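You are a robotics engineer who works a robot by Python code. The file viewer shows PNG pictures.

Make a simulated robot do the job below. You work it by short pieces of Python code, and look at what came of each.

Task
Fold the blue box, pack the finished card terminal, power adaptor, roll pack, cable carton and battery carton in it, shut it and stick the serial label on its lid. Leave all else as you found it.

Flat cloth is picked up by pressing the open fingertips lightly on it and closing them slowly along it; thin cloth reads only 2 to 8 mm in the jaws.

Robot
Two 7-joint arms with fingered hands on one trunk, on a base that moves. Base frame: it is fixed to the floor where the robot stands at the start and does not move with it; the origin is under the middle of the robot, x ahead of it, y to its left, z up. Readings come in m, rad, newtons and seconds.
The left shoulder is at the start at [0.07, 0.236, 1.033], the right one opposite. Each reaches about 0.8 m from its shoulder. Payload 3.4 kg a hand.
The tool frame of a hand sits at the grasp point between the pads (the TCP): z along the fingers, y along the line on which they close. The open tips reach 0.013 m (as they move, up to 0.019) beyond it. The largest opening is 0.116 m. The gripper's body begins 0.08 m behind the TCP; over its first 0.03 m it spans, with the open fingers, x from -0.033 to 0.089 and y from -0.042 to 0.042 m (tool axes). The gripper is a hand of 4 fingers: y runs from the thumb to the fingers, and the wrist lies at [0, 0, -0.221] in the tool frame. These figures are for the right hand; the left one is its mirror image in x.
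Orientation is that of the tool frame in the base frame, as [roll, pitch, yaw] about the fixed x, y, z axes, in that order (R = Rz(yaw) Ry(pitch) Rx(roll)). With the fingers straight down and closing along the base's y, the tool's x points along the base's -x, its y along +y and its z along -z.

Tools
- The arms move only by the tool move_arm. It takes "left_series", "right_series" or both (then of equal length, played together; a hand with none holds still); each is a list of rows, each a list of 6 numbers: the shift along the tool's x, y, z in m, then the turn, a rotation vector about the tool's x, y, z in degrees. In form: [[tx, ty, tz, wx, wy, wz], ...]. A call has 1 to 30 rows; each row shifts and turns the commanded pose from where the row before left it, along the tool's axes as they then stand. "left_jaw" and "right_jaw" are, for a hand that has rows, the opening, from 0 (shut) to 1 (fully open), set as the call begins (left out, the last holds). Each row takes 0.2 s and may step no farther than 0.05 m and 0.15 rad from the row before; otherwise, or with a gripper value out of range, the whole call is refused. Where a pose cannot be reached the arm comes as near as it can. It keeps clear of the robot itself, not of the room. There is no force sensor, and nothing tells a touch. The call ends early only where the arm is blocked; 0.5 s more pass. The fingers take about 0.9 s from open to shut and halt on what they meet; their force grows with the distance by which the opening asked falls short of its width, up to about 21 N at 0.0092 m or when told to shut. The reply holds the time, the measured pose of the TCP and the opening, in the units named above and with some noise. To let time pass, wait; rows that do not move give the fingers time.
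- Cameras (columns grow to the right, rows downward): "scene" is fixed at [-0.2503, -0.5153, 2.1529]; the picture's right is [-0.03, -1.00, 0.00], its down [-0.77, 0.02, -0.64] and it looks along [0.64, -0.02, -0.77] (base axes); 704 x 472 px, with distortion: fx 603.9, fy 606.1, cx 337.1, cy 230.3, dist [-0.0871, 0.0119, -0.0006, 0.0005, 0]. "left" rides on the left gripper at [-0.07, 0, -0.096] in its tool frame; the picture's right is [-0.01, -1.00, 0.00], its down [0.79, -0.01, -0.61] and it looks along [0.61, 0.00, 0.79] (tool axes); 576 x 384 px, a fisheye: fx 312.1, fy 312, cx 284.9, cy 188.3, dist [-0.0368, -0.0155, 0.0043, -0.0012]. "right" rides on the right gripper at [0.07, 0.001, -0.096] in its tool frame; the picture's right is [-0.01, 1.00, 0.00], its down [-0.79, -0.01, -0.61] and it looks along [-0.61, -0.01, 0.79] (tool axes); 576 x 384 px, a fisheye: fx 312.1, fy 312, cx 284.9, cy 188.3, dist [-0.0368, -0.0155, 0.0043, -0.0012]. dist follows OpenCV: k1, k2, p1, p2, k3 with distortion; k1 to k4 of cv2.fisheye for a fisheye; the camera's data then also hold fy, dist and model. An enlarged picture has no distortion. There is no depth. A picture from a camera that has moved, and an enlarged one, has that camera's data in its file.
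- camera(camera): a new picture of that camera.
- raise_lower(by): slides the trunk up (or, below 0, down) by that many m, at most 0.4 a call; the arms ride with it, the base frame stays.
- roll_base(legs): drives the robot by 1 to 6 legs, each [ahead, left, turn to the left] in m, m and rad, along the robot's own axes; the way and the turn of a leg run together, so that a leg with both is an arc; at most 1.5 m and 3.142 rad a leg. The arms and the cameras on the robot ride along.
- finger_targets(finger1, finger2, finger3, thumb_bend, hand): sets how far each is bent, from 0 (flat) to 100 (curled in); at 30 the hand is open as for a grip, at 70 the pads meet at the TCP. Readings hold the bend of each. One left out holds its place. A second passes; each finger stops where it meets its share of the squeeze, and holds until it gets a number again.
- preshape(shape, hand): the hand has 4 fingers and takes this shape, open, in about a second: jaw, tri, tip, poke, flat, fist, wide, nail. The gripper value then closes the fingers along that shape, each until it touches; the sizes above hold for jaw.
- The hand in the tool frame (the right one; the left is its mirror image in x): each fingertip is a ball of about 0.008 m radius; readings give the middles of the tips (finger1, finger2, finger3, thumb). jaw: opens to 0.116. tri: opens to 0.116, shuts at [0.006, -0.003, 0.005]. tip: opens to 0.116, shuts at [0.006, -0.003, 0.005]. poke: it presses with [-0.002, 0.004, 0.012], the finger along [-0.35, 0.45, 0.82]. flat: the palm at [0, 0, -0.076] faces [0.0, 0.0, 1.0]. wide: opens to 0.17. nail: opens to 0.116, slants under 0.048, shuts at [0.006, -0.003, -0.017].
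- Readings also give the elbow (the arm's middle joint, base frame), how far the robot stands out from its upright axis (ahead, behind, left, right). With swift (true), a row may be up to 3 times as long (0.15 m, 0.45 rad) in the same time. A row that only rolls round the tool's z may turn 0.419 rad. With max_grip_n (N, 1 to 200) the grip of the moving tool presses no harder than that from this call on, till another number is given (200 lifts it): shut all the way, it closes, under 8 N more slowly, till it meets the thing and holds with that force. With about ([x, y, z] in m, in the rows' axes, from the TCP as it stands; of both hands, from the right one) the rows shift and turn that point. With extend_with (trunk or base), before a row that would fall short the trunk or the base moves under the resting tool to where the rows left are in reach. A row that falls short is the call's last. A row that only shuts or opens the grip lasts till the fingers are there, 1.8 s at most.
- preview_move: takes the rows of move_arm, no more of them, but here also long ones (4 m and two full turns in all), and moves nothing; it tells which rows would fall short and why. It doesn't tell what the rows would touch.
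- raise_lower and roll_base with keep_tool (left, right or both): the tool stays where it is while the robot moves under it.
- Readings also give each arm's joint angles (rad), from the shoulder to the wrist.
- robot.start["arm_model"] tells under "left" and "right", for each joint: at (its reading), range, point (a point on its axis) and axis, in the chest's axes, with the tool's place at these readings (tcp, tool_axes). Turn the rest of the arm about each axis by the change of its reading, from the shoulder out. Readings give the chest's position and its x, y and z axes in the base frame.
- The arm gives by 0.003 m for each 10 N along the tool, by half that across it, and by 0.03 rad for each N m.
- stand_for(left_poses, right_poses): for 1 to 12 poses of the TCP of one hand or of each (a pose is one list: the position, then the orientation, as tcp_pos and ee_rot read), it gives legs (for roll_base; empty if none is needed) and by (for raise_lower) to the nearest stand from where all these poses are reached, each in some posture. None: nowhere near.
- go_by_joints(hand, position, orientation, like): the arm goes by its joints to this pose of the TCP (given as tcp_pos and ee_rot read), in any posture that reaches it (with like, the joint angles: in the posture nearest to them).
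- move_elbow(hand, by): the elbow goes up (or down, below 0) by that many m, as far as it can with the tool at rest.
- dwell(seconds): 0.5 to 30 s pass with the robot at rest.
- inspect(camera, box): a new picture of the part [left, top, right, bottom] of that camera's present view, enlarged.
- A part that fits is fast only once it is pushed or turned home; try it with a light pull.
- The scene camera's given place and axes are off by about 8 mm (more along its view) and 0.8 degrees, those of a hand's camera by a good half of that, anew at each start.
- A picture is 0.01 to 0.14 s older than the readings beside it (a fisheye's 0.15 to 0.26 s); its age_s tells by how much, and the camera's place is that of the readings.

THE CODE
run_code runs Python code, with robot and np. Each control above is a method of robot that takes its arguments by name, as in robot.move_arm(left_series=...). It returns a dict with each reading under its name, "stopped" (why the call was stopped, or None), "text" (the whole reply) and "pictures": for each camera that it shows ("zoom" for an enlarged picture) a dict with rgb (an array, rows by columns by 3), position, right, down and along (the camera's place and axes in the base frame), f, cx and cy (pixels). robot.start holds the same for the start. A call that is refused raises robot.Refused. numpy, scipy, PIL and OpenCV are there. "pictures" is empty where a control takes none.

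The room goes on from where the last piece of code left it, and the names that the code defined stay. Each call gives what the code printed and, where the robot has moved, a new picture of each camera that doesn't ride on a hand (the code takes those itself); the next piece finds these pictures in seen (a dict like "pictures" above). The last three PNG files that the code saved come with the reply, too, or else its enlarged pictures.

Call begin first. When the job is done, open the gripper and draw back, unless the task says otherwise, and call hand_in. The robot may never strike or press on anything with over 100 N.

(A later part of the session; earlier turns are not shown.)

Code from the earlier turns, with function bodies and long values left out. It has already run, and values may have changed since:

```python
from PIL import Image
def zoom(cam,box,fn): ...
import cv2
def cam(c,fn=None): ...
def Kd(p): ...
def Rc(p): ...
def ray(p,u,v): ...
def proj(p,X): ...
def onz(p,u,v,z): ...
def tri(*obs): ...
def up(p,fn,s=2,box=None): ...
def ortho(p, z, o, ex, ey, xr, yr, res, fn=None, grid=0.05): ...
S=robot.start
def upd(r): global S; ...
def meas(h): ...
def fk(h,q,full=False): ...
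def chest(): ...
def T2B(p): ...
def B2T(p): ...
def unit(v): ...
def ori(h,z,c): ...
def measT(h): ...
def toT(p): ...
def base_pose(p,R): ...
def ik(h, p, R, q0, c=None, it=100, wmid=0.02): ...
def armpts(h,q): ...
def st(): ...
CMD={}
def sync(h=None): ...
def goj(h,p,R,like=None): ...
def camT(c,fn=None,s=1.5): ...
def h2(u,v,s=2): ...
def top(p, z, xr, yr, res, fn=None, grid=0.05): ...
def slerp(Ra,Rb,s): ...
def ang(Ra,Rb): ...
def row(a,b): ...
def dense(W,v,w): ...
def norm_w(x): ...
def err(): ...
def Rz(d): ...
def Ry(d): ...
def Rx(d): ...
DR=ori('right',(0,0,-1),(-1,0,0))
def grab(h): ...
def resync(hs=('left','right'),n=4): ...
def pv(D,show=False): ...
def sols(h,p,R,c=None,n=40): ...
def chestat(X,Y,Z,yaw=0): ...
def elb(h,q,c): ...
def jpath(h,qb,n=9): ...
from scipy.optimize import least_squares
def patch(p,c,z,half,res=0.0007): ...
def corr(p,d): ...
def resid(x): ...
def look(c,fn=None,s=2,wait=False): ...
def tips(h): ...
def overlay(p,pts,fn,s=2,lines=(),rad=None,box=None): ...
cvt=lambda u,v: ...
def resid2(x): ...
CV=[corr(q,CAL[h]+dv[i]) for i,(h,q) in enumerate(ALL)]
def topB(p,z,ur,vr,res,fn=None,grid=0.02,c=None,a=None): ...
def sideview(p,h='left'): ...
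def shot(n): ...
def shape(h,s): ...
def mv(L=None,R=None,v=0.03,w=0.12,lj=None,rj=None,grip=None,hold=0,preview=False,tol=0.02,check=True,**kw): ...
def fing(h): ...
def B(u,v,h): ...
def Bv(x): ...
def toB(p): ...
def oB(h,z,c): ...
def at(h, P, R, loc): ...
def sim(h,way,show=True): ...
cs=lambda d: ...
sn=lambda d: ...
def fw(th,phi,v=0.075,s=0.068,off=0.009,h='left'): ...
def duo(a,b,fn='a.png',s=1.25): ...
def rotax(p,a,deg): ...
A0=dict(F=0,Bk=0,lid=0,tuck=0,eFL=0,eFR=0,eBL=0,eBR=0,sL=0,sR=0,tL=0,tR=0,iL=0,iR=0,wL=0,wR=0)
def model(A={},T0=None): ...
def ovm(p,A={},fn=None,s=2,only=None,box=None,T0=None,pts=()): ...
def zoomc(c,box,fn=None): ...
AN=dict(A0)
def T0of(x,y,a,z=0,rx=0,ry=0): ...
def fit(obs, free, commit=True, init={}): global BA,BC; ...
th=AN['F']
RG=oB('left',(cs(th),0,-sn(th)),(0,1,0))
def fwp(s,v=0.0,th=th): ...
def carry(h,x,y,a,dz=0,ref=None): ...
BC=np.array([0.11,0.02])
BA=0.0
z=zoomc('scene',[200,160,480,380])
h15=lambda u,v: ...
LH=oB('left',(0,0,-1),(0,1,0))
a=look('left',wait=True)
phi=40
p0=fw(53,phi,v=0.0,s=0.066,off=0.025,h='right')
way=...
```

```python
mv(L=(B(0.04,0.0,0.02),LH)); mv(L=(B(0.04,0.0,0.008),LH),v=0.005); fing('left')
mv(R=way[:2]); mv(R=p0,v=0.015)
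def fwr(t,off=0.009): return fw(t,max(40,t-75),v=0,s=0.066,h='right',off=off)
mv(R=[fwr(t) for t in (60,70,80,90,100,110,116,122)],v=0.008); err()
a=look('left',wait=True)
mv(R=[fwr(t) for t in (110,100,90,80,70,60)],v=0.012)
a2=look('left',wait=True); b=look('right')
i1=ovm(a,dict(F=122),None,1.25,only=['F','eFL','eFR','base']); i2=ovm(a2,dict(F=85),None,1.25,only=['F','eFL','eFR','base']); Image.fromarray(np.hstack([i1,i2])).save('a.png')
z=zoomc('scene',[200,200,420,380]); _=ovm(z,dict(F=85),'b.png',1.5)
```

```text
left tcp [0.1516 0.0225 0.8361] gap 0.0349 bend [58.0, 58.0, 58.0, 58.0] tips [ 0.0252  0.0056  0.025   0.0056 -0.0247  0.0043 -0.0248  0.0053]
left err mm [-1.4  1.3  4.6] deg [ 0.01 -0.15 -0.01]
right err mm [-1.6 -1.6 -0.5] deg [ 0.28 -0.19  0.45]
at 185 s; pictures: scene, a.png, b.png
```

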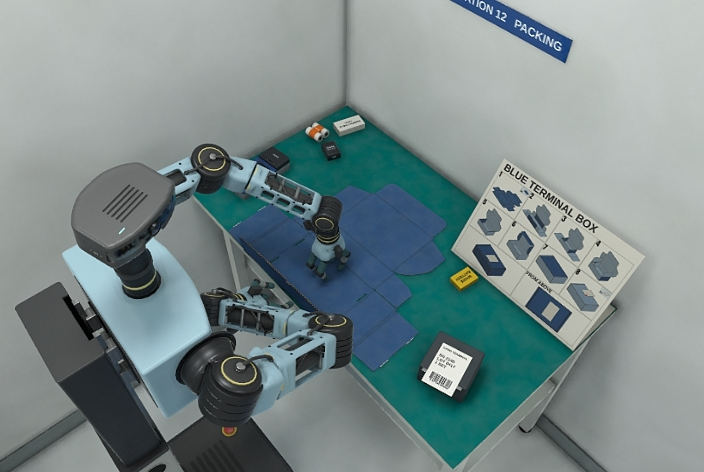

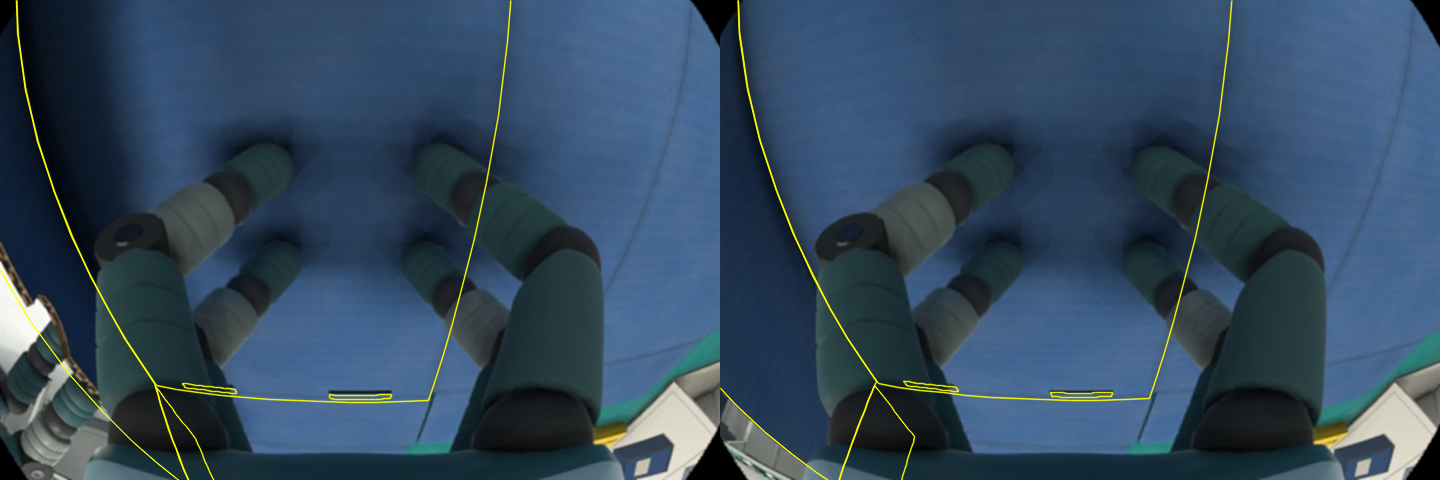

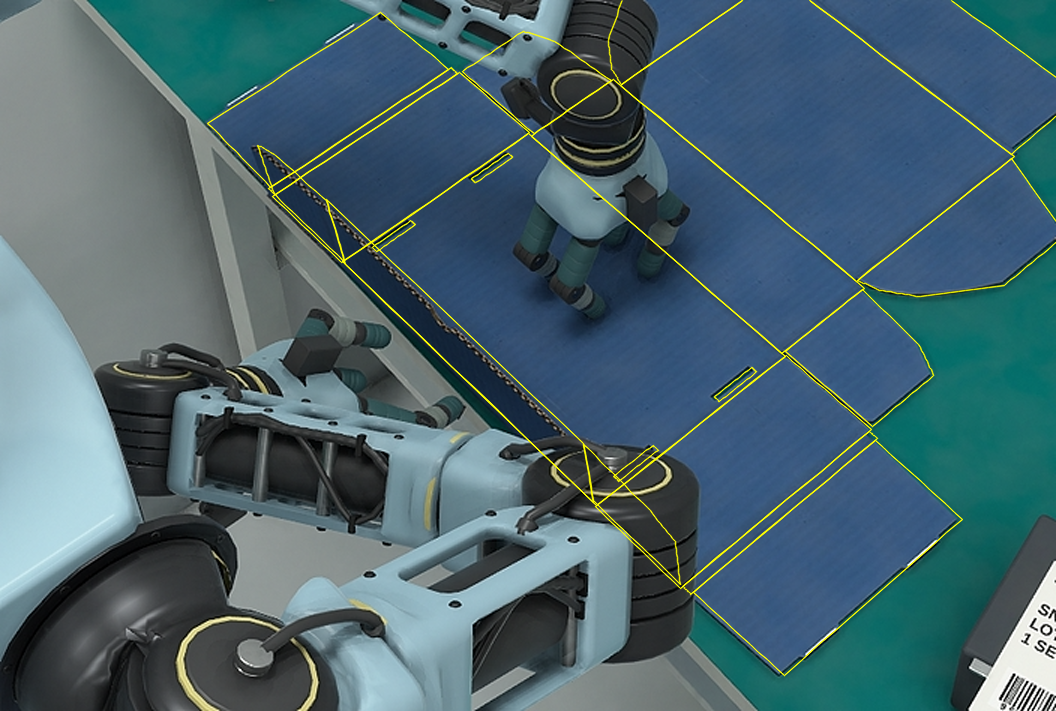

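```python
AN['F']=84
SC=CV[11]; cR2=CV[10]; cR1=CV[9]; cL1=CV[8]
for n,s,r2,r1 in (('lab NL',(843,763),(461,222),(246,234)),('lab NR',(905,795),(346,267),None),('lab FL',(888,684),(532,384),(332,381)),('lab FR',(945,708),(426,410),(246,399)),('disp topFR',(969,709),(419,441),None),('disp topFL',(884,662),(576,402),(377,401))):
    o=[(SC,*h2(*s)),(cR2,*h2(*r2))]+([(cR1,*h2(*r1))] if r1 else [])
    print(n,tri(*o))
ZT=0.8215
print('disp base',[onz(cR2,*h2(*x),ZT).round(3) for x in((526,216),(578,342))])
print('board',tri((SC,*h2(903,499)),(cR2,*h2(755,545)),(cR1,*h2(627,550))), onz(SC,*h2(1146,700),ZT))
_=top(SC,ZT,(-0.05,0.7),(-0.62,0.56),0.001,'a.png')
```

```text
lab NL (array([ 0.0828, -0.3921,  0.8935]), [0.0014, 0.0014, 0.0011])
lab NR (array([ 0.1091, -0.465 ,  0.8891]), [0.0007, 0.0007])
lab FL (array([ 0.1927, -0.3569,  0.8965]), [0.0005, 0.0004, 0.0005])
lab FR (array([ 0.2095, -0.4269,  0.9037]), [0.0067, 0.0013, 0.0057])
disp topFR (array([ 0.2456, -0.4405,  0.8912]), [0.0013, 0.0013])
disp topFL (array([ 0.2146, -0.3304,  0.8891]), [0.0009, 0.0016, 0.0009])
disp base [array([ 0.11 , -0.361,  0.822]), array([ 0.211, -0.328,  0.822])]
board (array([ 0.4632, -0.1453,  0.8226]), [0.0006, 0.0009, 0.0004]) [ 0.4622 -0.5652  0.8215]
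at 185 s; pictures: a.png
```

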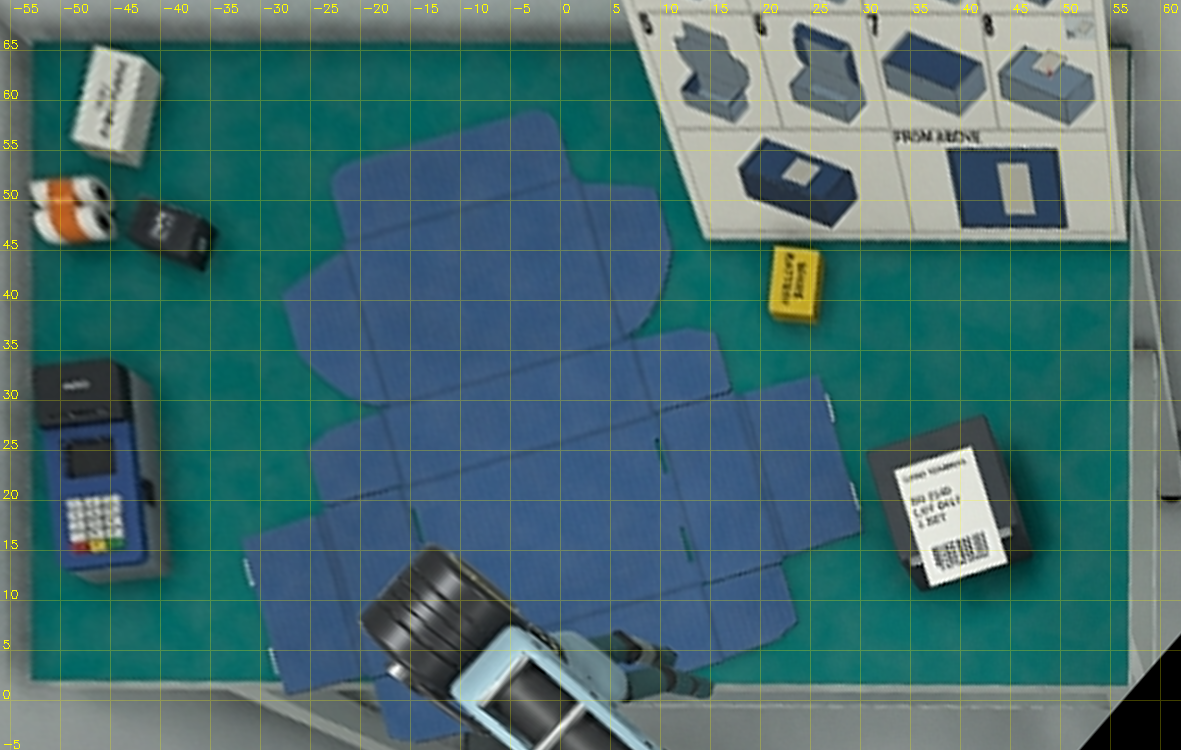

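```python
def knuckle(y,z,sg):
    b=np.array([0.026,-0.082]); t=np.array([y*sg,z]); d=t-b; L=np.linalg.norm(d); hh=np.sqrt(max(0.05**2-(L/2)**2,0)); n=np.array([d[1],-d[0]])/L
    k=b+d/2+n*hh; return k[0]*sg,k[1]
def handpts(h,j=None,tp=None):
    m=1 if h=='right' else -1; P=[]
    if tp is None:
        if j is None: tp=np.array(S[h+'_fingertips'])*[m,1,1]
        else: y=0.008+0.058*j; tp=[(0.019,y,0.005),(-0.019,y,0.005),(-0.019,-y,0.005),(0.019,-y,0.005)]
    for i,(x,y,z) in enumerate(tp):
        sg=1 if i<2 else -1; ky,kz=knuckle(y,z,sg); t=np.array([x,y,z]); k=np.array([x,ky,kz]); b=np.array([x,0.026*sg,-0.082])
        P.append(('tip%d'%i,t,0.008))
        for s in(0.2,0.4,0.6,0.8): P.append(('link%d'%i,t+(k-t)*s,0.0085))
        P.append(('knu%d'%i,k,0.010))
        for s in(0.25,0.5,0.75): P.append(('prox%d'%i,k+(b-k)*s,0.0105))
    for x in(-0.021,0,0.021):
        for y in(-0.03,0,0.03):
            for z in(-0.091,-0.112): P.append(('body',np.array([x,y,z]),0.013))
    P.append(('body',np.array([-0.035,0,-0.11]),0.01))
    for z in(-0.145,-0.175): P.append(('wrist',np.array([0,0,z]),0.038))
    P.append(('wrist',np.array([0,0,-0.221]),0.055))
    P.append(('cam',np.array([0.073,0,-0.105]),0.021)); P.append(('cam',np.array([0.05,0,-0.125]),0.014))
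    return [n for n,_,_ in P],np.array([p for _,p,_ in P])*[m,1,1],np.array([r for _,_,r in P])
OBST={'table':((0.018,-0.57,0.79),(0.66,0.53,0.8215)),'disp':((0.08,-0.48,0.82),(0.25,-0.33,0.90)),'term':((0.125,0.395,0.82),(0.33,0.50,0.875)),
      'batt':((0.378,-0.262,0.82),(0.445,-0.21,0.842)),'adap':((0.43,0.34,0.82),(0.50,0.42,0.855)),'roll':((0.45,0.44,0.82),(0.52,0.51,0.855)),'cable':((0.53,0.39,0.82),(0.645,0.48,0.86)),
      'board':((0.46,-0.57,0.82),(0.66,-0.143,1.13)),'wallL':((-2,0.545,0),(2,1,3)),'wallB':((0.67,-2,0),(1,2,3))}
def dpoly(X,P):
    n=unit(np.cross(P[1]-P[0],P[2]-P[1])); d=(X-P[0])@n; Q=X-np.outer(d,n); ins=np.ones(len(X),bool); de=np.full(len(X),9.)
    for i in range(len(P)):
        a,b=P[i],P[(i+1)%len(P)]; e=b-a; ins&=(np.cross(e,Q-a)@n>=0)
        t=np.clip((X-a)@e/(e@e),0,1); de=np.minimum(de,np.linalg.norm(X-a-np.outer(t,e),axis=1))
    return np.where(ins,np.abs(d),de)
def clear(h,poses,j=None,A=None,thr=0.012,tp=None,other=None):
    N,P,r=handpts(h,j,tp); best={}
    def put(k,d,i):
        m=d.argmin()
        if d[m]<thr and (k not in best or d[m]<best[k][0]): best[k]=(round(float(d[m]),4),N[m],i)
    for i,(p,R) in enumerate(poses):
        X=p+P@R.T
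        for k,(lo,hi) in OBST.items():
            q=np.maximum(np.array(lo)-X,X-np.array(hi)); put(k,np.linalg.norm(np.maximum(q,0),axis=1)+np.minimum(q.max(1),0)-r,i)
        a=AN if A is None else (A[i] if isinstance(A,list) else A)
        if a!='none':
            for k,Q in model(a).items():
                if not k.startswith('slot'): put(k,dpoly(X,Q)-r-0.0012,i)
        if other is not None:
            oh='left' if h=='right' else 'right'; _,P2,r2=handpts(oh,other[2] if len(other)>2 else None); X2=other[0]+P2@other[1].T
            put('OTHER',(np.linalg.norm(X[:,None]-X2[None],axis=2)-r[:,None]-r2[None]).min(1),i)
    print(h,'near:',best); return best
def path(h,way,v=0.015,w=0.1): return dense({h:norm_w(way)},v,w)[h]
def W(**k): d=dict(AN); d.update(k); return d
# scoop geometry: direction of travel dd (blank frame), tilt t
def scoop_R(h,dd,t,cside):
    dd=unit(dd); z=dd*sn(t)+np.array([0,0,-cs(t)]); c=np.cross([0,0,1],dd)*cside
    return oB(h,z,c)
dd=unit([0.55,0.83,0])
for cside in(1,-1):
    R=scoop_R('right',dd,35,cside); print(cside,R.round(2))
```

```text
1 [[-0.85  0.43  0.3 ]
 [ 0.52  0.7   0.49]
 [-0.    0.57 -0.82]]
-1 [[ 0.85 -0.43  0.3 ]
 [-0.52 -0.7   0.49]
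 [ 0.   -0.57 -0.82]]
at 185 s; pictures: none, as the robot has not moved
```

```python
mv(R=[(p0[0]+[-0.01,-0.03,0.04],p0[1]),((0.02,-0.15,0.96),DR)])
shape('right','nail'); mv(rj=0.25); upd(robot.dwell(seconds=0.5)); print(S['right_fingertips'])
p=zoomc('right',[190,110,400,250],'a.png')
shape('right','jaw'); mv(rj=0.5)
p=zoomc('left',[170,100,390,246],'b.png')
```

```text
[[0.0191, 0.0224, -0.0172], [-0.0191, 0.023, -0.0175], [-0.0186, -0.0222, -0.0167], [0.0179, -0.0229, -0.0177]]
at 194 s; pictures: scene, a.png, b.png
```

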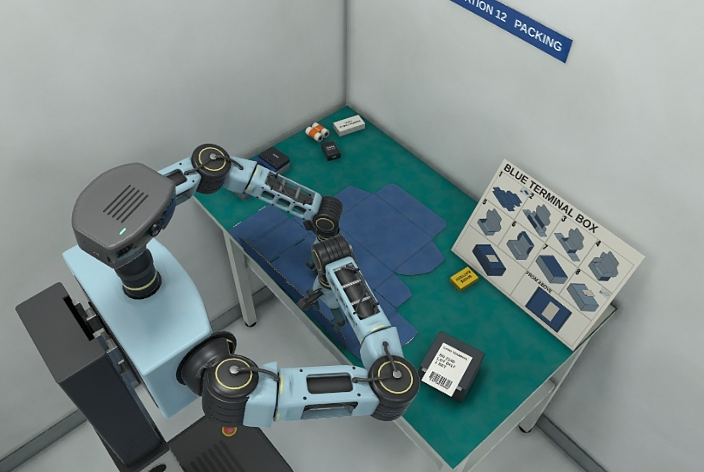

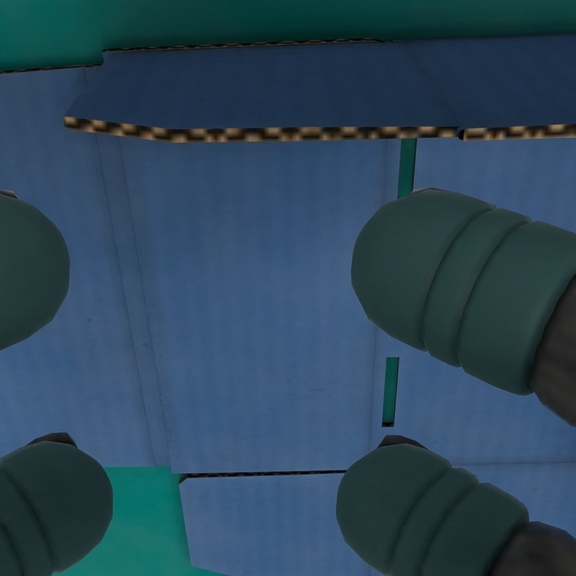

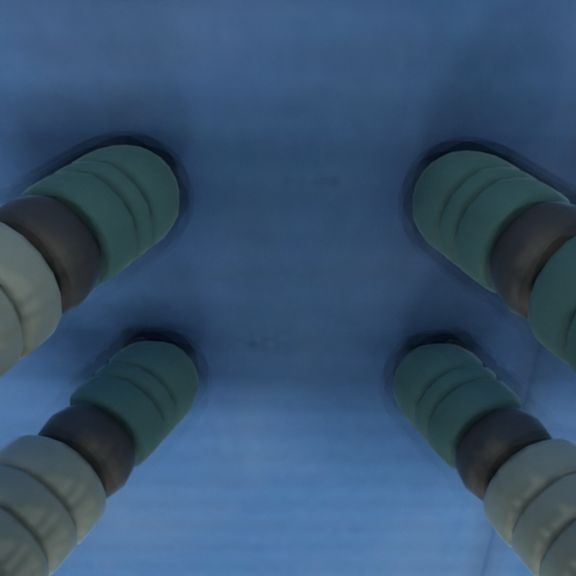

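```python
mv(L=(B(0.045,0.0,0.05),LH),R=((0.08,-0.17,0.99),DR))
r=upd(robot.roll_base(legs=[[0.08,0,0]])); sync(); st()
def lidT(th):
    return rotax(B(0.086,0,-0.001),Bv((0,-1,0)),th)
def app(T,pose): return (T[:3,:3]@pose[0]+T[:3,3],T[:3,:3]@pose[1])
def scoop(cside,d,hh,t=36):
    R=scoop_R('right',dd,t,cside); P=B(0.215+dd[0]*d,-0.178+dd[1]*d,-0.003+hh)
    return at('right',P,R,(0,-0.037*cside,0.005))
for cside in(1,-1):
    way=[scoop(cside,-0.02,0.08),scoop(cside,-0.02,0.0095),scoop(cside,0.02,0.0095)]
    sim('right',way); clear('right',path('right',way),j=0.5,other=(B(0.045,0,0.008),LH,0.3))
    way2=[app(lidT(t),way[-1]) for t in range(10,101,10)]
    sim('right',way+way2); mv(R=way+way2,preview=True); clear('right',way2,j=0.5,A=[W(Bk=t) for t in range(10,101,10)],other=(B(0.045,0,0.008),LH,0.3))
```

```text
left p [0.2351 0.0223 0.8784] z [-0.001  0.002 -1.   ] c [-0.036  0.999  0.002] gap 0.0348 jaw q [ 1.55  0.27 -1.96  1.21  1.7  -1.19 -2.19] elb [0.04 0.23 1.21]
right p [ 0.1575 -0.1728  0.9905] z [ 0.002 -0.001 -1.   ] c [-1.     0.002 -0.002] gap 0.058 jaw q [ 1.38  0.65 -1.38  1.79  1.44 -1.68 -0.46] elb [-0.01 -0.43  1.19]
chest [-0.301  -0.0517  1.2244] t 197.3
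right q [ 1.09  0.21 -1.17  0.69  1.5  -0.89 -0.79] err 0.0 elb [ 0.01 -0.32  1.11] wrist [ 0.29 -0.22  1.04] maxY -0.188
right near: {'table': (0.001, 'tip2', 20), 'wR': (-0.0017, 'tip2', 20)}
right q [-0.35  0.01 -0.17  1.71 -0.62  0.81 -0.55] err 0.0 elb [-0.3  -0.28  0.96] wrist [-0.02 -0.23  0.87] maxY -0.188
in reach
right near: {'wR': (-0.0017, 'tip3', 9), 'eFR': (-0.0223, 'wrist', 9), 'table': (0.0021, 'wrist', 9)}
right q [ 1.11  0.23 -1.26  0.71  1.57 -0.86 -2.99] err 0.2785 elb [ 0.01 -0.32  1.11] wrist [ 0.29 -0.22  1.04] maxY -0.166
right near: {'table': (0.001, 'tip0', 34), 'wR': (-0.0017, 'tip0', 34)}
right q [ 0.51  0.77 -1.52  1.71 -1.96 -1.12 -1.71] err 0.2785 elb [-0.13 -0.46  1.04] wrist [-0.02 -0.23  0.87] maxY -0.166
right hand would fall short: row 13, 14, 15, 16, 17, 18, 19, 20 (row 13: joint 7 at its end (1 is at the shoulder); short by 0.01 m and 0.14 rad; another posture of the arm reaches the last pose; with extend_with the robot looks for a place from which the rows are in reach)
right fingertips at the last pose, as now bent (base frame): [[0.593, -0.647, 0.975], [0.613, -0.638, 0.944], [0.619, -0.569, 0.97], [0.6, -0.578, 1.001]]
right near: {'wR': (-0.0017, 'tip1', 9), 'eFR': (-0.0223, 'wrist', 9), 'table': (0.0021, 'wrist', 9)}
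at 197 s; pictures: scene
```

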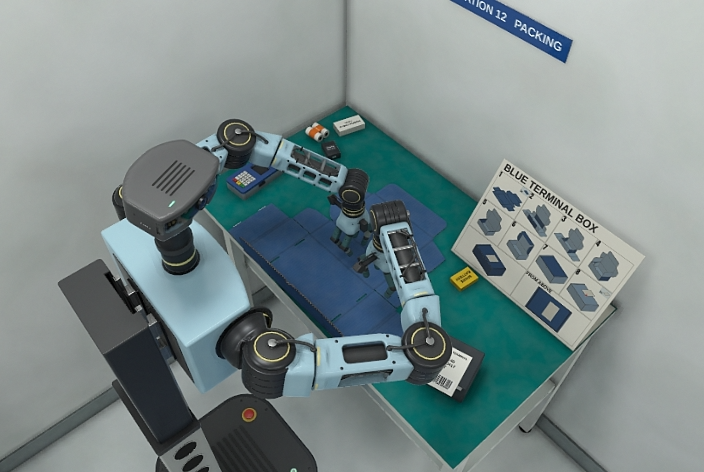

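```python
mv(L=[(B(0.045,0.0,0.05),LH),(B(0.045,0.0,0.018),LH)],R=[scoop(1,-0.02,0.12),scoop(1,-0.02,0.03)])
mv(L=(B(0.045,0.0,0.008),LH),R=scoop(1,-0.02,0.014),v=0.005); err()
for hh in(0.011,0.009,0.0075):
    mv(R=scoop(1,-0.02,hh),v=0.004); err(); print(np.array([toB(t) for t in tips('right')]))
a=look('right',wait=True); _=ovm(a,AN,'a.png',2)
```

```text
left err mm [1.9 1.5 4.4] deg [ 0.18 -0.14 -0.18]
right err mm [ 1.  -0.4 -0.3] deg [ 0.07  0.09 -0.14]
left err mm [1.6 1.5 4.4] deg [-0.12  0.09 -0.24]
right err mm [ 0.5  0.2 -0.5] deg [ 0.07  0.09 -0.14]
[[ 0.2214 -0.1345  0.0516]
 [ 0.2533 -0.1554  0.0513]
 [ 0.2195 -0.2051  0.0072]
 [ 0.1884 -0.1837  0.0072]]
left err mm [1.4 1.5 4.3] deg [-0.12  0.2  -0.24]
right err mm [0.2 0.7 1.3] deg [ 0.07  0.09 -0.14]
[[ 0.2211 -0.134   0.0514]
 [ 0.2531 -0.155   0.0511]
 [ 0.2193 -0.2046  0.007 ]
 [ 0.1881 -0.1832  0.007 ]]
left err mm [1.4 1.5 4.3] deg [-0.12  0.26 -0.3 ]
right err mm [0.3 1.4 0.7] deg [ 0.07  0.09 -0.14]
[[ 0.2212 -0.1333  0.0493]
 [ 0.2532 -0.1542  0.049 ]
 [ 0.2194 -0.2039  0.0049]
 [ 0.1882 -0.1825  0.0049]]
at 205 s; pictures: scene, a.png
```

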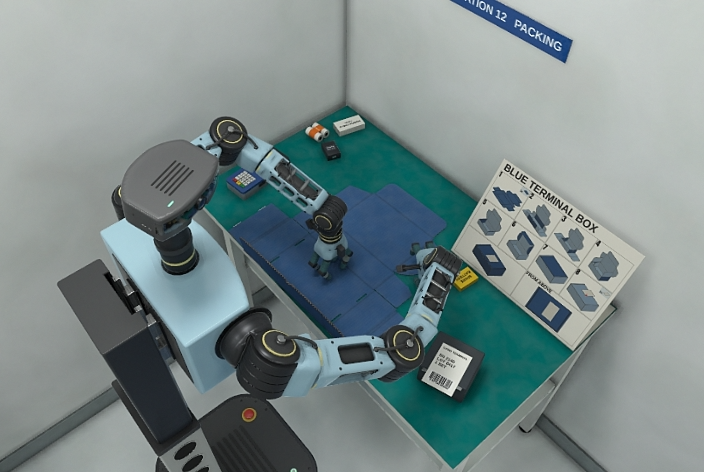

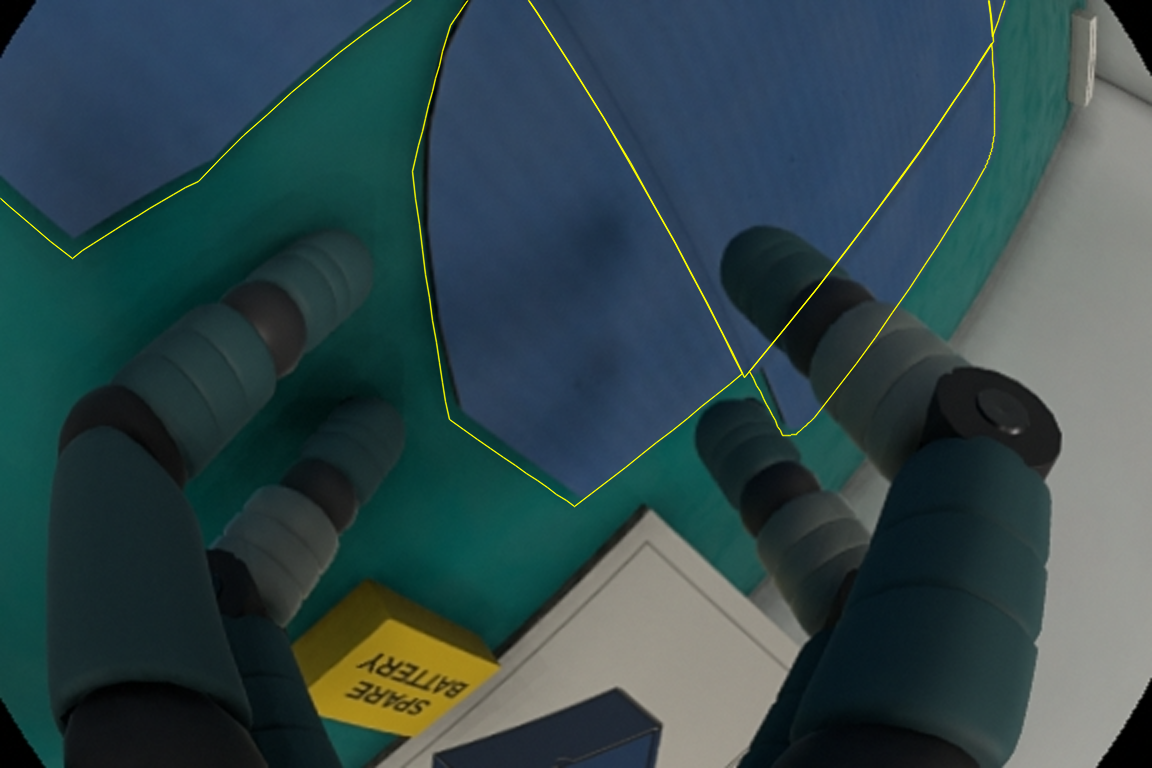

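```python
mv(R=scoop(1,-0.02,0.006),v=0.004); err(); print(np.array([toB(t) for t in tips('right')])[2:])
ims=[]
for d in(-0.004,0.004,0.012):
    mv(R=scoop(1,d,0.006),v=0.002); print(d,np.array([toB(t) for t in tips('right')])[2:].ravel(),S['right_bend'])
    robot.dwell(seconds=0.5); ims.append(cv2.resize(zoomc('right',[130,80,290,260])['rgb'],(448,448)))
Image.fromarray(np.hstack(ims)).save('a.png')
```

```text
left err mm [1.7 1.4 4.3] deg [ 0.12 -0.03 -0.36]
right err mm [1.  1.2 1.2] deg [ 0.01  0.2  -0.14]
[[ 0.2201 -0.2042  0.004 ]
 [ 0.1889 -0.1828  0.004 ]]
-0.004 [ 0.2301 -0.1917  0.0042  0.1988 -0.1704  0.0041] [50.0, 50.0, 50.0, 50.0]
0.004 [ 0.2312 -0.1886  0.0044  0.1993 -0.1675  0.0045] [50.0, 50.0, 49.0, 49.0]
0.012 [ 0.2366 -0.1838  0.0059  0.2042 -0.1641  0.0049] [50.0, 50.0, 50.0, 50.0]
at 212 s; pictures: scene, a.png
```

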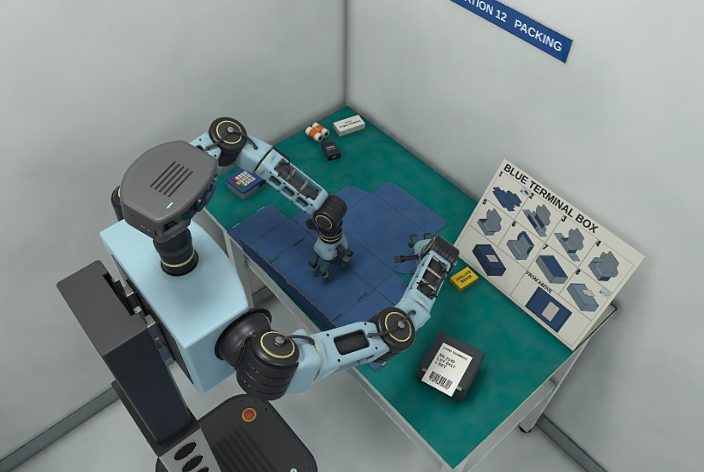

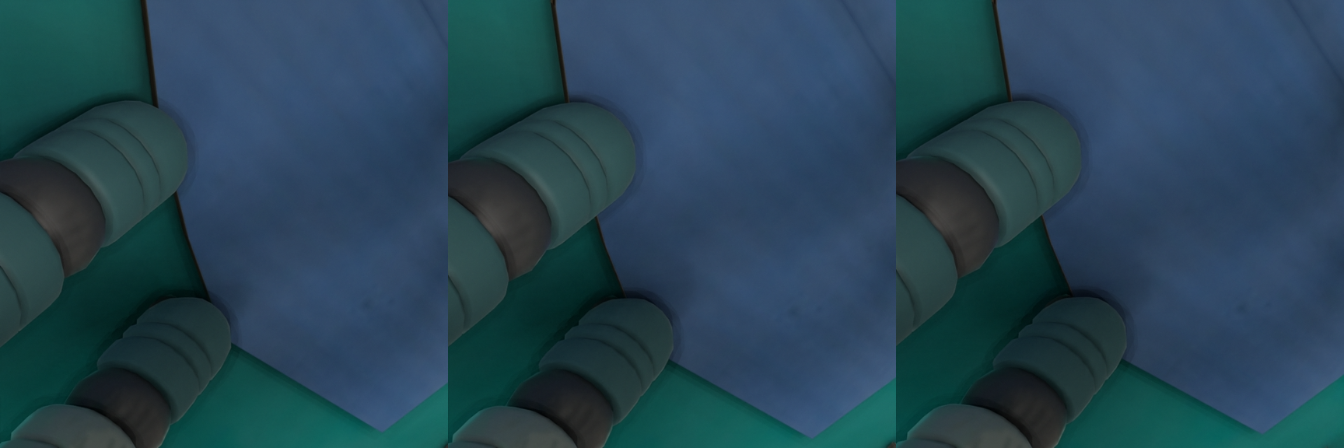

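```python
mv(R=[scoop(1,0.013,0.012),scoop(1,0.015,0.022)],v=0.002); print(np.array([toB(t) for t in tips('right')])[2:].ravel(),S['right_bend'])
a=look('right',wait=True); _=ovm(a,AN,'a.png',2)
z=zoomc('scene',[320,170,480,310]); _=ovm(z,AN,'b.png',1.5)
```

```text
[ 0.2405 -0.1754  0.0203  0.2092 -0.155   0.0191] [50.0, 50.0, 50.0, 50.0]
at 216 s; pictures: scene, a.png, b.png
```

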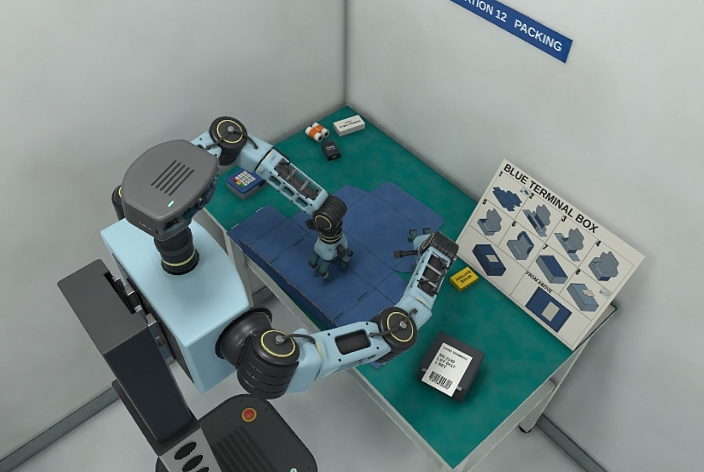

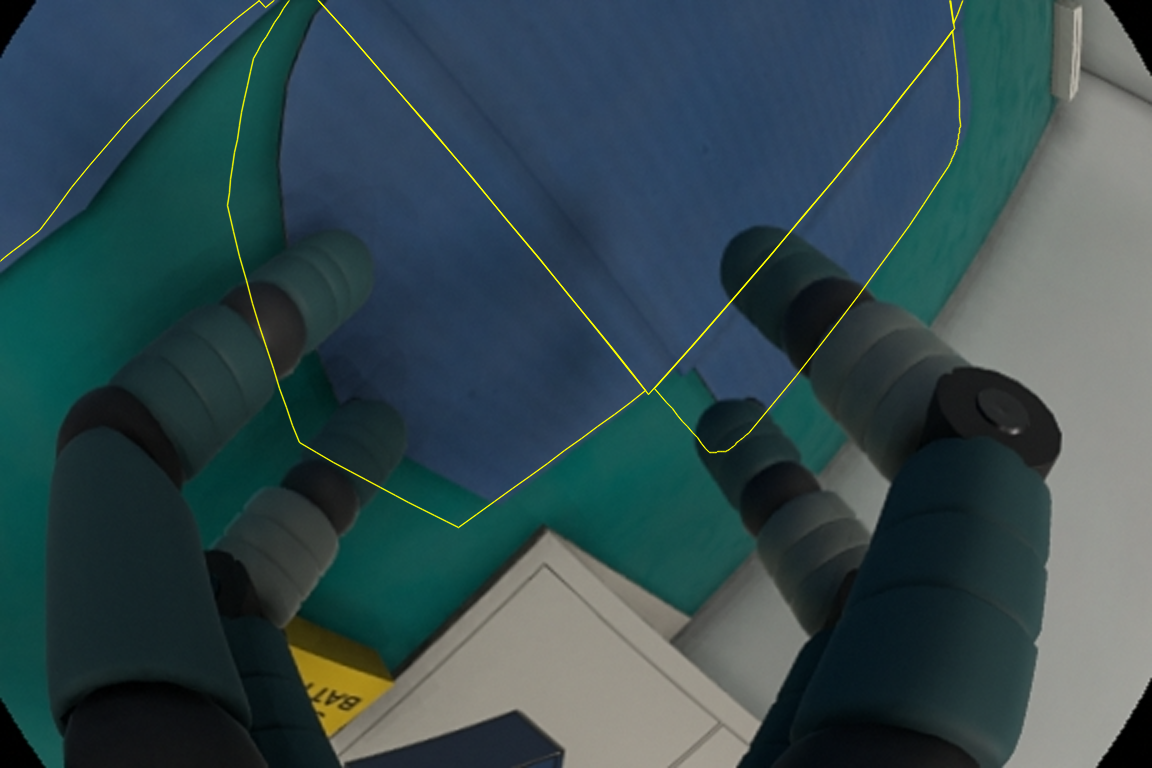

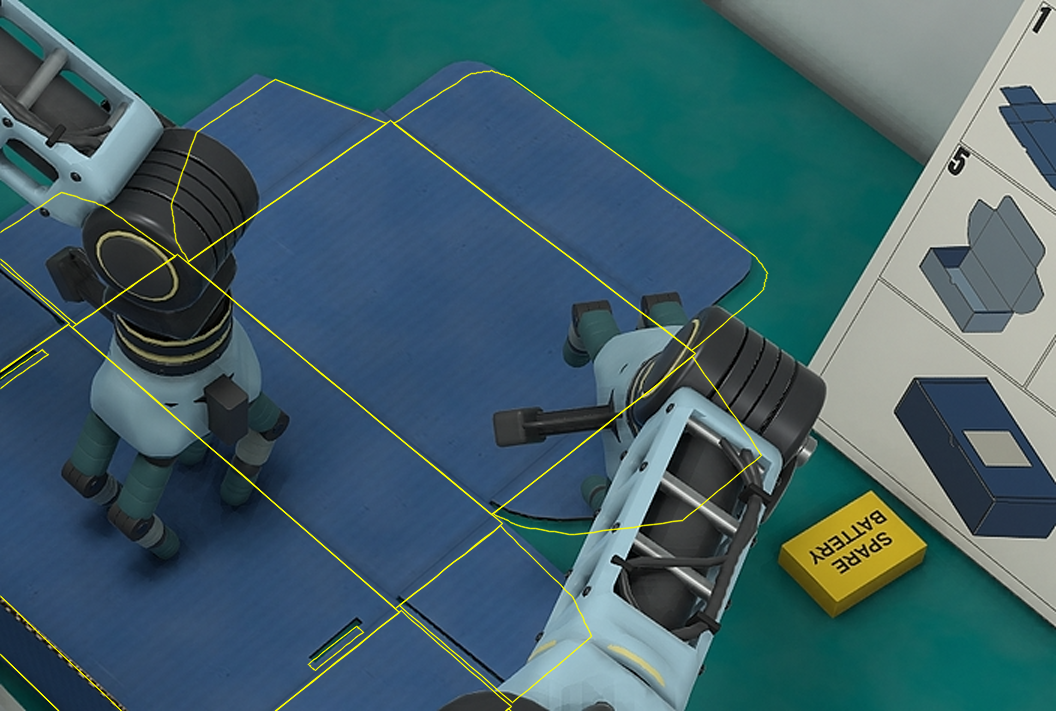

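```python
mv(R=[scoop(1,0.0,0.10),((0.2,-0.24,1.0),DR)],L=[(B(0.045,0.0,0.13),LH),(B(-0.06,0.0,0.13),LH)])
def autofit(views,free=('x','y','a'),panels=None,rngs=(14,7,4),commit=True):
    global BC,BA
    cur=dict(AN); cur.update(x=BC[0],y=BC[1],a=BA,z=0,rx=0,ry=0)
    mk=lambda d:model(d,T0of(d['x'],d['y'],d['a'],d['z'],d['rx'],d['ry']))
    for rg in rngs:
        M=mk(cur); obs=[]
        for p in views:
            im=cv2.GaussianBlur(p['rgb'].astype(np.float32),(0,0),0.8); H,Wd=im.shape[:2]
            s=im.sum(2)+1; green=((im[...,1]-im[...,0])/s>0.22)&((im[...,1]-im[...,2])/s>-0.005)&(s>110)
            blue=((im[...,2]-im[...,1])/s>0.08)&((im[...,2]-im[...,0])/s>0.12)
            for n,P in M.items():
                if n.startswith('slot') or (panels and n not in panels): continue
                c=proj(p,P.mean(0))[0]
                for i in range(len(P)):
                    a,b=P[i],P[(i+1)%len(P)]; k=int(np.linalg.norm(b-a)/0.012)
                    for t in (np.arange(k)+0.5)/max(k,1):
                        uv=proj(p,[a+(b-a)*t,a+(b-a)*(t+0.01)]); d=uv[1]-uv[0]
                        if np.linalg.norm(d)<1e-6: continue
                        nn=unit([-d[1],d[0]]); nn*=np.sign(nn@(uv[0]-c)); ss=np.arange(-rg-3,rg+3.1,0.5); q=np.round(uv[0]+np.outer(ss,nn)).astype(int)
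                        if (q<0).any() or (q[:,0]>=Wd).any() or (q[:,1]>=H).any(): continue
                        g=green[q[:,1],q[:,0]]; bl=blue[q[:,1],q[:,0]]
                        if bl[:4].all() and g[-4:].all():
                            ig=np.argmax(g); ib=np.where(bl[:ig])[0].max()
                            if ig-ib<8: obs.append((p,uv[0]+nn*(ss[ig]+ss[ib])/2,n,i,t,nn))
        def f(vv):
            d=dict(cur); d.update(zip(free,vv)); M=mk(d)
            return np.array([(proj(p,M[n][i]+(M[n][(i+1)%len(M[n])]-M[n][i])*t)[0]-uv)@nn for p,uv,n,i,t,nn in obs])
        s=least_squares(f,[cur[k] for k in free],loss='soft_l1',x_scale=[0.01 if k in('x','y','z') else 3 for k in free]); cur.update(zip(free,s.x))
    print('autofit',{k:round(float(cur[k]),4) for k in free},'n',len(obs),'med',np.median(abs(f(s.x))).round(2))
    if commit:
        BC=np.array([cur['x'],cur['y']]); BA=cur['a']
        for k in A0: AN[k]=cur[k]
    return cur
BA=4.5
z=zoomc('scene',[200,160,480,380]); autofit([z]); _=ovm(z,AN,'a.png',1.5)
```

```text
autofit {'x': 0.1139, 'y': 0.0242, 'a': 3.8417} n 62 med 0.42
at 219 s; pictures: scene, a.png
```

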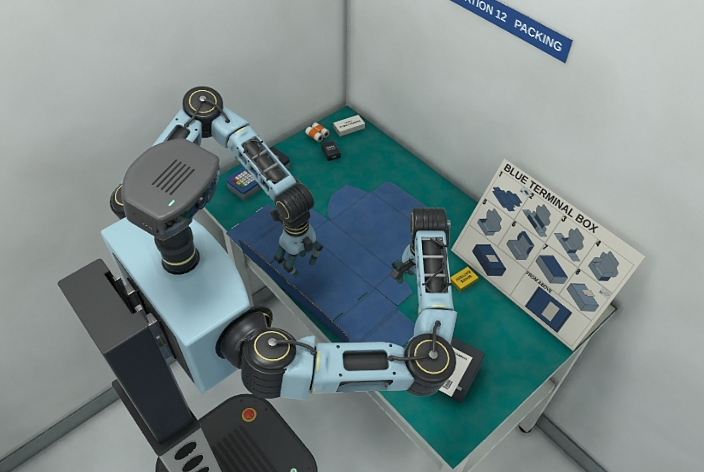

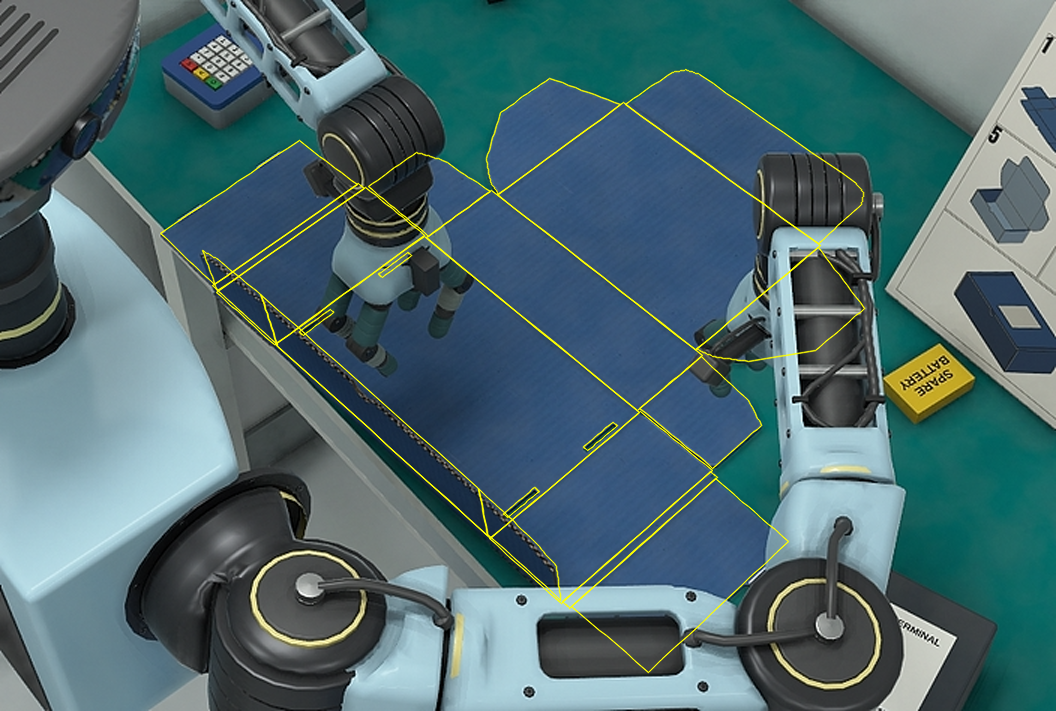

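```python
r=upd(robot.roll_base(legs=[[0.035,0,0]])); r=upd(robot.raise_lower(by=-0.03)); sync(); st()
def chain(be):
    a=[be,max(be-5,0),max(be-11.5,0),max(be-15,0)]; L=[0.086,0.081,0.165,0.08]
    u=0.412-sum(l*cs(x) for l,x in zip(L,a)); hh=sum(l*sn(x) for l,x in zip(L,a))
    T=np.eye(4); T[:3,:3]=Rz(BA)@Ry(be); T[:3,3]=B(u,0,hh-0.001)
    return T,dict(Bk=a[0]-a[1],lid=a[1]-a[2],tuck=a[2]-a[3])
Tflat=chain(0)[0]
th=AN['F']; zz=np.array([cs(th),0,-sn(th)])*cs(30)+np.array([0,-1,0])*sn(30)
RG=oB('left',zz,(0,1,0))
G=at('left',fwp(0.048,0.0,th),RG,(0,0,0.005)); Gpre=(G[0]+Bv([-cs(th),0,sn(th)])*0.06,RG)
lift=[app(chain(b)[0]@np.linalg.inv(Tflat),G) for b in(5,10,15,20,26)]
sim('left',[Gpre,G]); sim('left',[Gpre,G]+lift); mv(L=[Gpre,G]+lift,preview=True); print(lift[-1][0])
def fork(u,v,hh,eps,yaw,j=0.6):
    d=np.array([sn(yaw),cs(yaw),0]); R=oB('right',d*cs(eps)+np.array([0,0,-sn(eps)]),np.cross([0,0,1],d))
    return at('right',B(u,v,hh),R,(0,-(0.008+0.058*j),0.005))
wayR=[fork(0.235,-0.235,0.09,35,20),fork(0.245,-0.215,0.017,35,20),fork(0.262,-0.155,0.016,35,20)]
sim('right',wayR); mv(R=wayR,preview=True)
Tl,Al=chain(26)
_m=model
model=lambda A={},T0=None:_m(A,Tl if T0 is None else T0)
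clear('right',path('right',wayR),j=0.6,A=W(**Al),thr=0.02); 
model=_m
print(toB(model(W(**Al),Tl)['wR'][3]),toB(model(W(**Al),Tl)['wR'][4]))
```

```text
left p [0.0903 0.0184 0.924 ] z [-0.001  0.002 -1.   ] c [-0.035  0.999  0.002] gap 0.0337 jaw q [ 1.81  0.55 -1.97  2.12  1.6  -1.24 -1.58] elb [0.05 0.31 1.24]
right p [ 0.2373 -0.241   0.97  ] z [-0.007 -0.002 -1.   ] c [-1.     0.     0.007] gap 0.0571 jaw q [ 1.37  0.74 -1.32  1.63  1.44 -1.69 -0.71] elb [ 0.02 -0.45  1.16]
chest [-0.2652 -0.0505  1.1966] t 221.5
left q [ 1.08  1.13 -1.68  2.5   0.93 -0.89 -1.64] err 0.0672 elb [-0.07  0.42  1.13] wrist [-0.    0.13  1.07] maxY 0.429
left q [ 1.35  0.98 -1.28  2.12  2.02 -1.35 -1.87] err 0.0672 elb [-0.02  0.4   1.17] wrist [0.13 0.14 1.21] maxY 0.429
left hand would fall short: row 4, 5 (row 4: joint 4 at its end (1 is at the shoulder); short by 0.005 m and 0.035 rad; another posture of the arm reaches the last pose; with extend_with the robot looks for a place from which the rows are in reach)
left fingertips at the last pose, as now bent (base frame): [[0.659, -0.433, 1.028], [0.639, -0.459, 1.046], [0.672, -0.496, 1.028], [0.691, -0.469, 1.011]]
[0.0753 0.0241 1.0332]
right q [ 1.06  0.17 -0.88  0.5   1.8  -1.06 -1.43] err 0.0 elb [ 0.05 -0.31  1.08] wrist [ 0.34 -0.27  1.  ] maxY -0.257
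in reach
right near: {'batt': (0.0006, 'link2', 15), 'wR': (-0.0054, 'link2', 20), 'table': (0.0105, 'tip2', 20)}
[ 0.2444 -0.194   0.0373] [ 0.3073 -0.194   0.021 ]
at 222 s; pictures: scene
```

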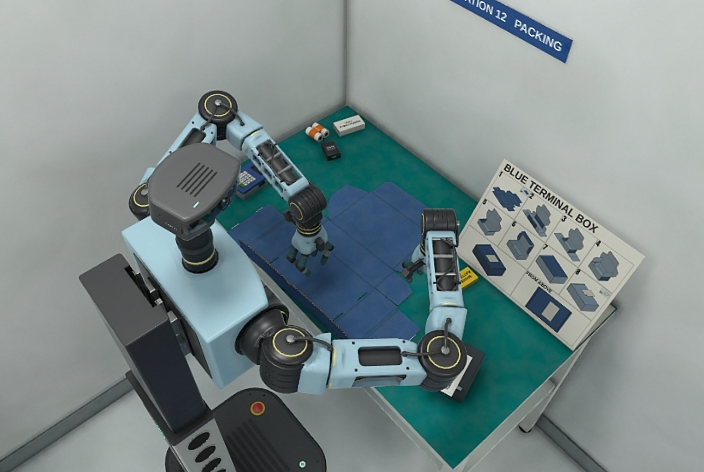

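```python
RG=oB('left',(0,0,-1),(0,1,0))
G=at('left',fwp(0.052,0.0,th),RG,(0,0,0.005)); Gpre=(G[0]+[0,0,0.055],RG)
def lifted(b): return at('left',app(chain(b)[0]@np.linalg.inv(Tflat),(fwp(0.052,0.0,th),RG))[0],oB('left',(-sn(b*0.3),0,-cs(b*0.3)),(0,1,0)),(0,0,0.005))
lift=[lifted(b) for b in(5,10,15,20,26,32)]
sim('left',[Gpre,G]); sim('left',[Gpre,G]+lift); okL=mv(L=[Gpre,G]+lift,preview=True); print(lift[-1][0])
wayR=[fork(0.215,-0.235,0.12,33,18),fork(0.218,-0.215,0.025,33,18),fork(0.236,-0.15,0.022,33,18)]
sim('right',wayR); mv(R=wayR,preview=True)
Tl,Al=chain(32)
model=lambda A={},T0=None:_m(A,Tl if T0 is None else T0)
clear('right',path('right',wayR),j=0.6,A=W(**Al),thr=0.02); 
model=_m
print(toB(model(W(**Al),Tl)['wR'][3]),toB(model(W(**Al),Tl)['wR'][4]))
if okL:
    mv(L=Gpre,R=((0.27,-0.29,1.0),DR),lj=0.35,rj=0.6); a=look('left',wait=True); _=ovm(a,AN,'a.png',1.5)
```

```text
left q [ 1.63  0.55 -1.97  2.29  1.36 -1.26 -1.3 ] err 0.0 elb [0.05 0.31 1.2 ] wrist [0.02 0.02 1.1 ] maxY 0.311
left q [ 1.86  0.58 -1.56  1.89  2.02 -1.69 -1.73] err 0.0 elb [0.04 0.31 1.27] wrist [0.14 0.03 1.3 ] maxY 0.323
in reach
[0.1005 0.0233 1.0838]
right q [ 0.95  0.31 -0.89  0.82  1.8  -1.03 -1.32] err 0.0 elb [ 0.03 -0.35  1.06] wrist [ 0.32 -0.27  1.01] maxY -0.258
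in reach
right near: {'sR': (0.007, 'cam', 20), 'tR': (0.0068, 'cam', 19), 'iR': (-0.0003, 'cam', 17), 'table': (0.0165, 'tip2', 22), 'batt': (0.0164, 'link2', 17), 'wR': (0.0056, 'prox2', 22), 'eBR': (-0.006, 'cam', 21)}
[ 0.2493 -0.194   0.0546] [ 0.3102 -0.194   0.0318]
at 223 s; pictures: scene, a.png
```

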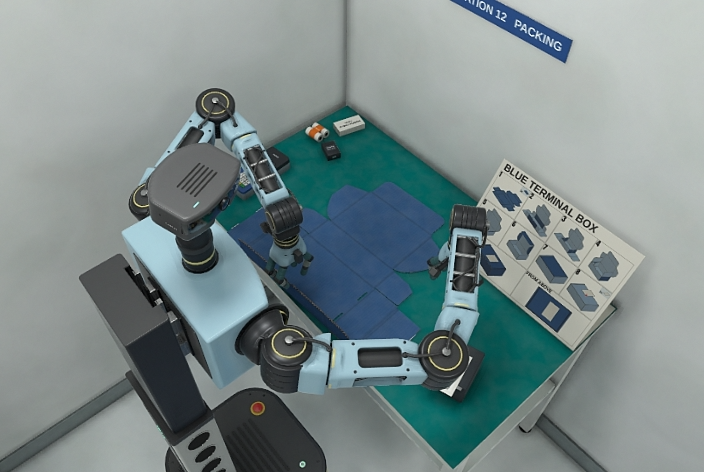

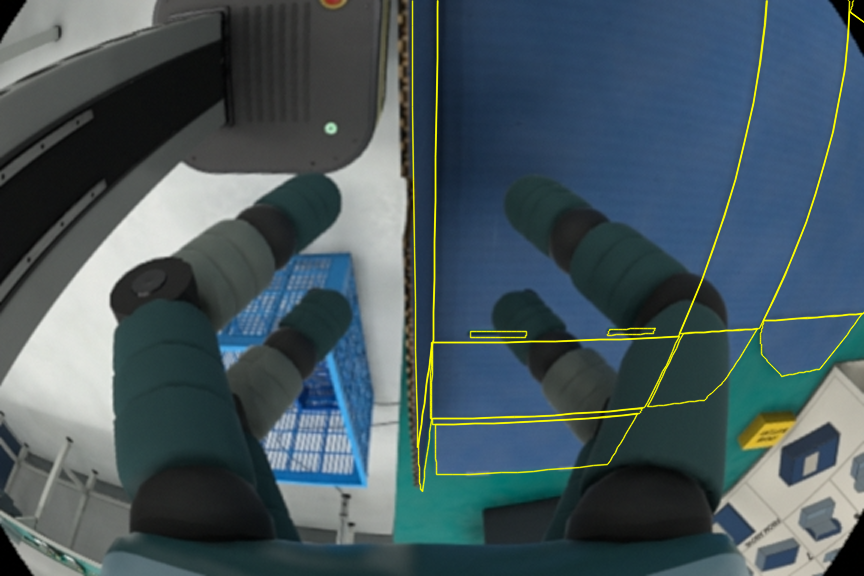

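```python
mv(L=(G[0]+Bv([-0.001,0,0]),G[1]),v=0.012); mv(lj=0.0); fing('left')
mv(L=lift,v=0.012); fing('left'); err()
Tl,Al=chain(32)
z=zoomc('scene',[220,110,500,330]); _=ovm(z,W(**Al),'a.png',1.5,T0=Tl)
b=look('right',wait=True); _=ovm(b,W(**Al),'b.png',1.5,T0=Tl)
```

```text
left tcp [0.0194 0.0177 0.8815] gap 0.0001 bend [70.0, 70.0, 71.0, 70.0] tips [ 0.0066  0.005   0.0071  0.0053 -0.0061  0.0033 -0.0065  0.0047]
left tcp [0.0999 0.0229 1.0822] gap 0.0001 bend [70.0, 71.0, 71.0, 70.0] tips [ 0.0066  0.005   0.0065  0.0056 -0.0061  0.0033 -0.0055  0.004 ]
left err mm [-0.6 -0.4 -1.6] deg [-0.19  0.33 -0.04]
right err mm [-1.  -1.5  0.7] deg [ 0.32 -0.17 -0.  ]
at 232 s; pictures: scene, a.png, b.png
```

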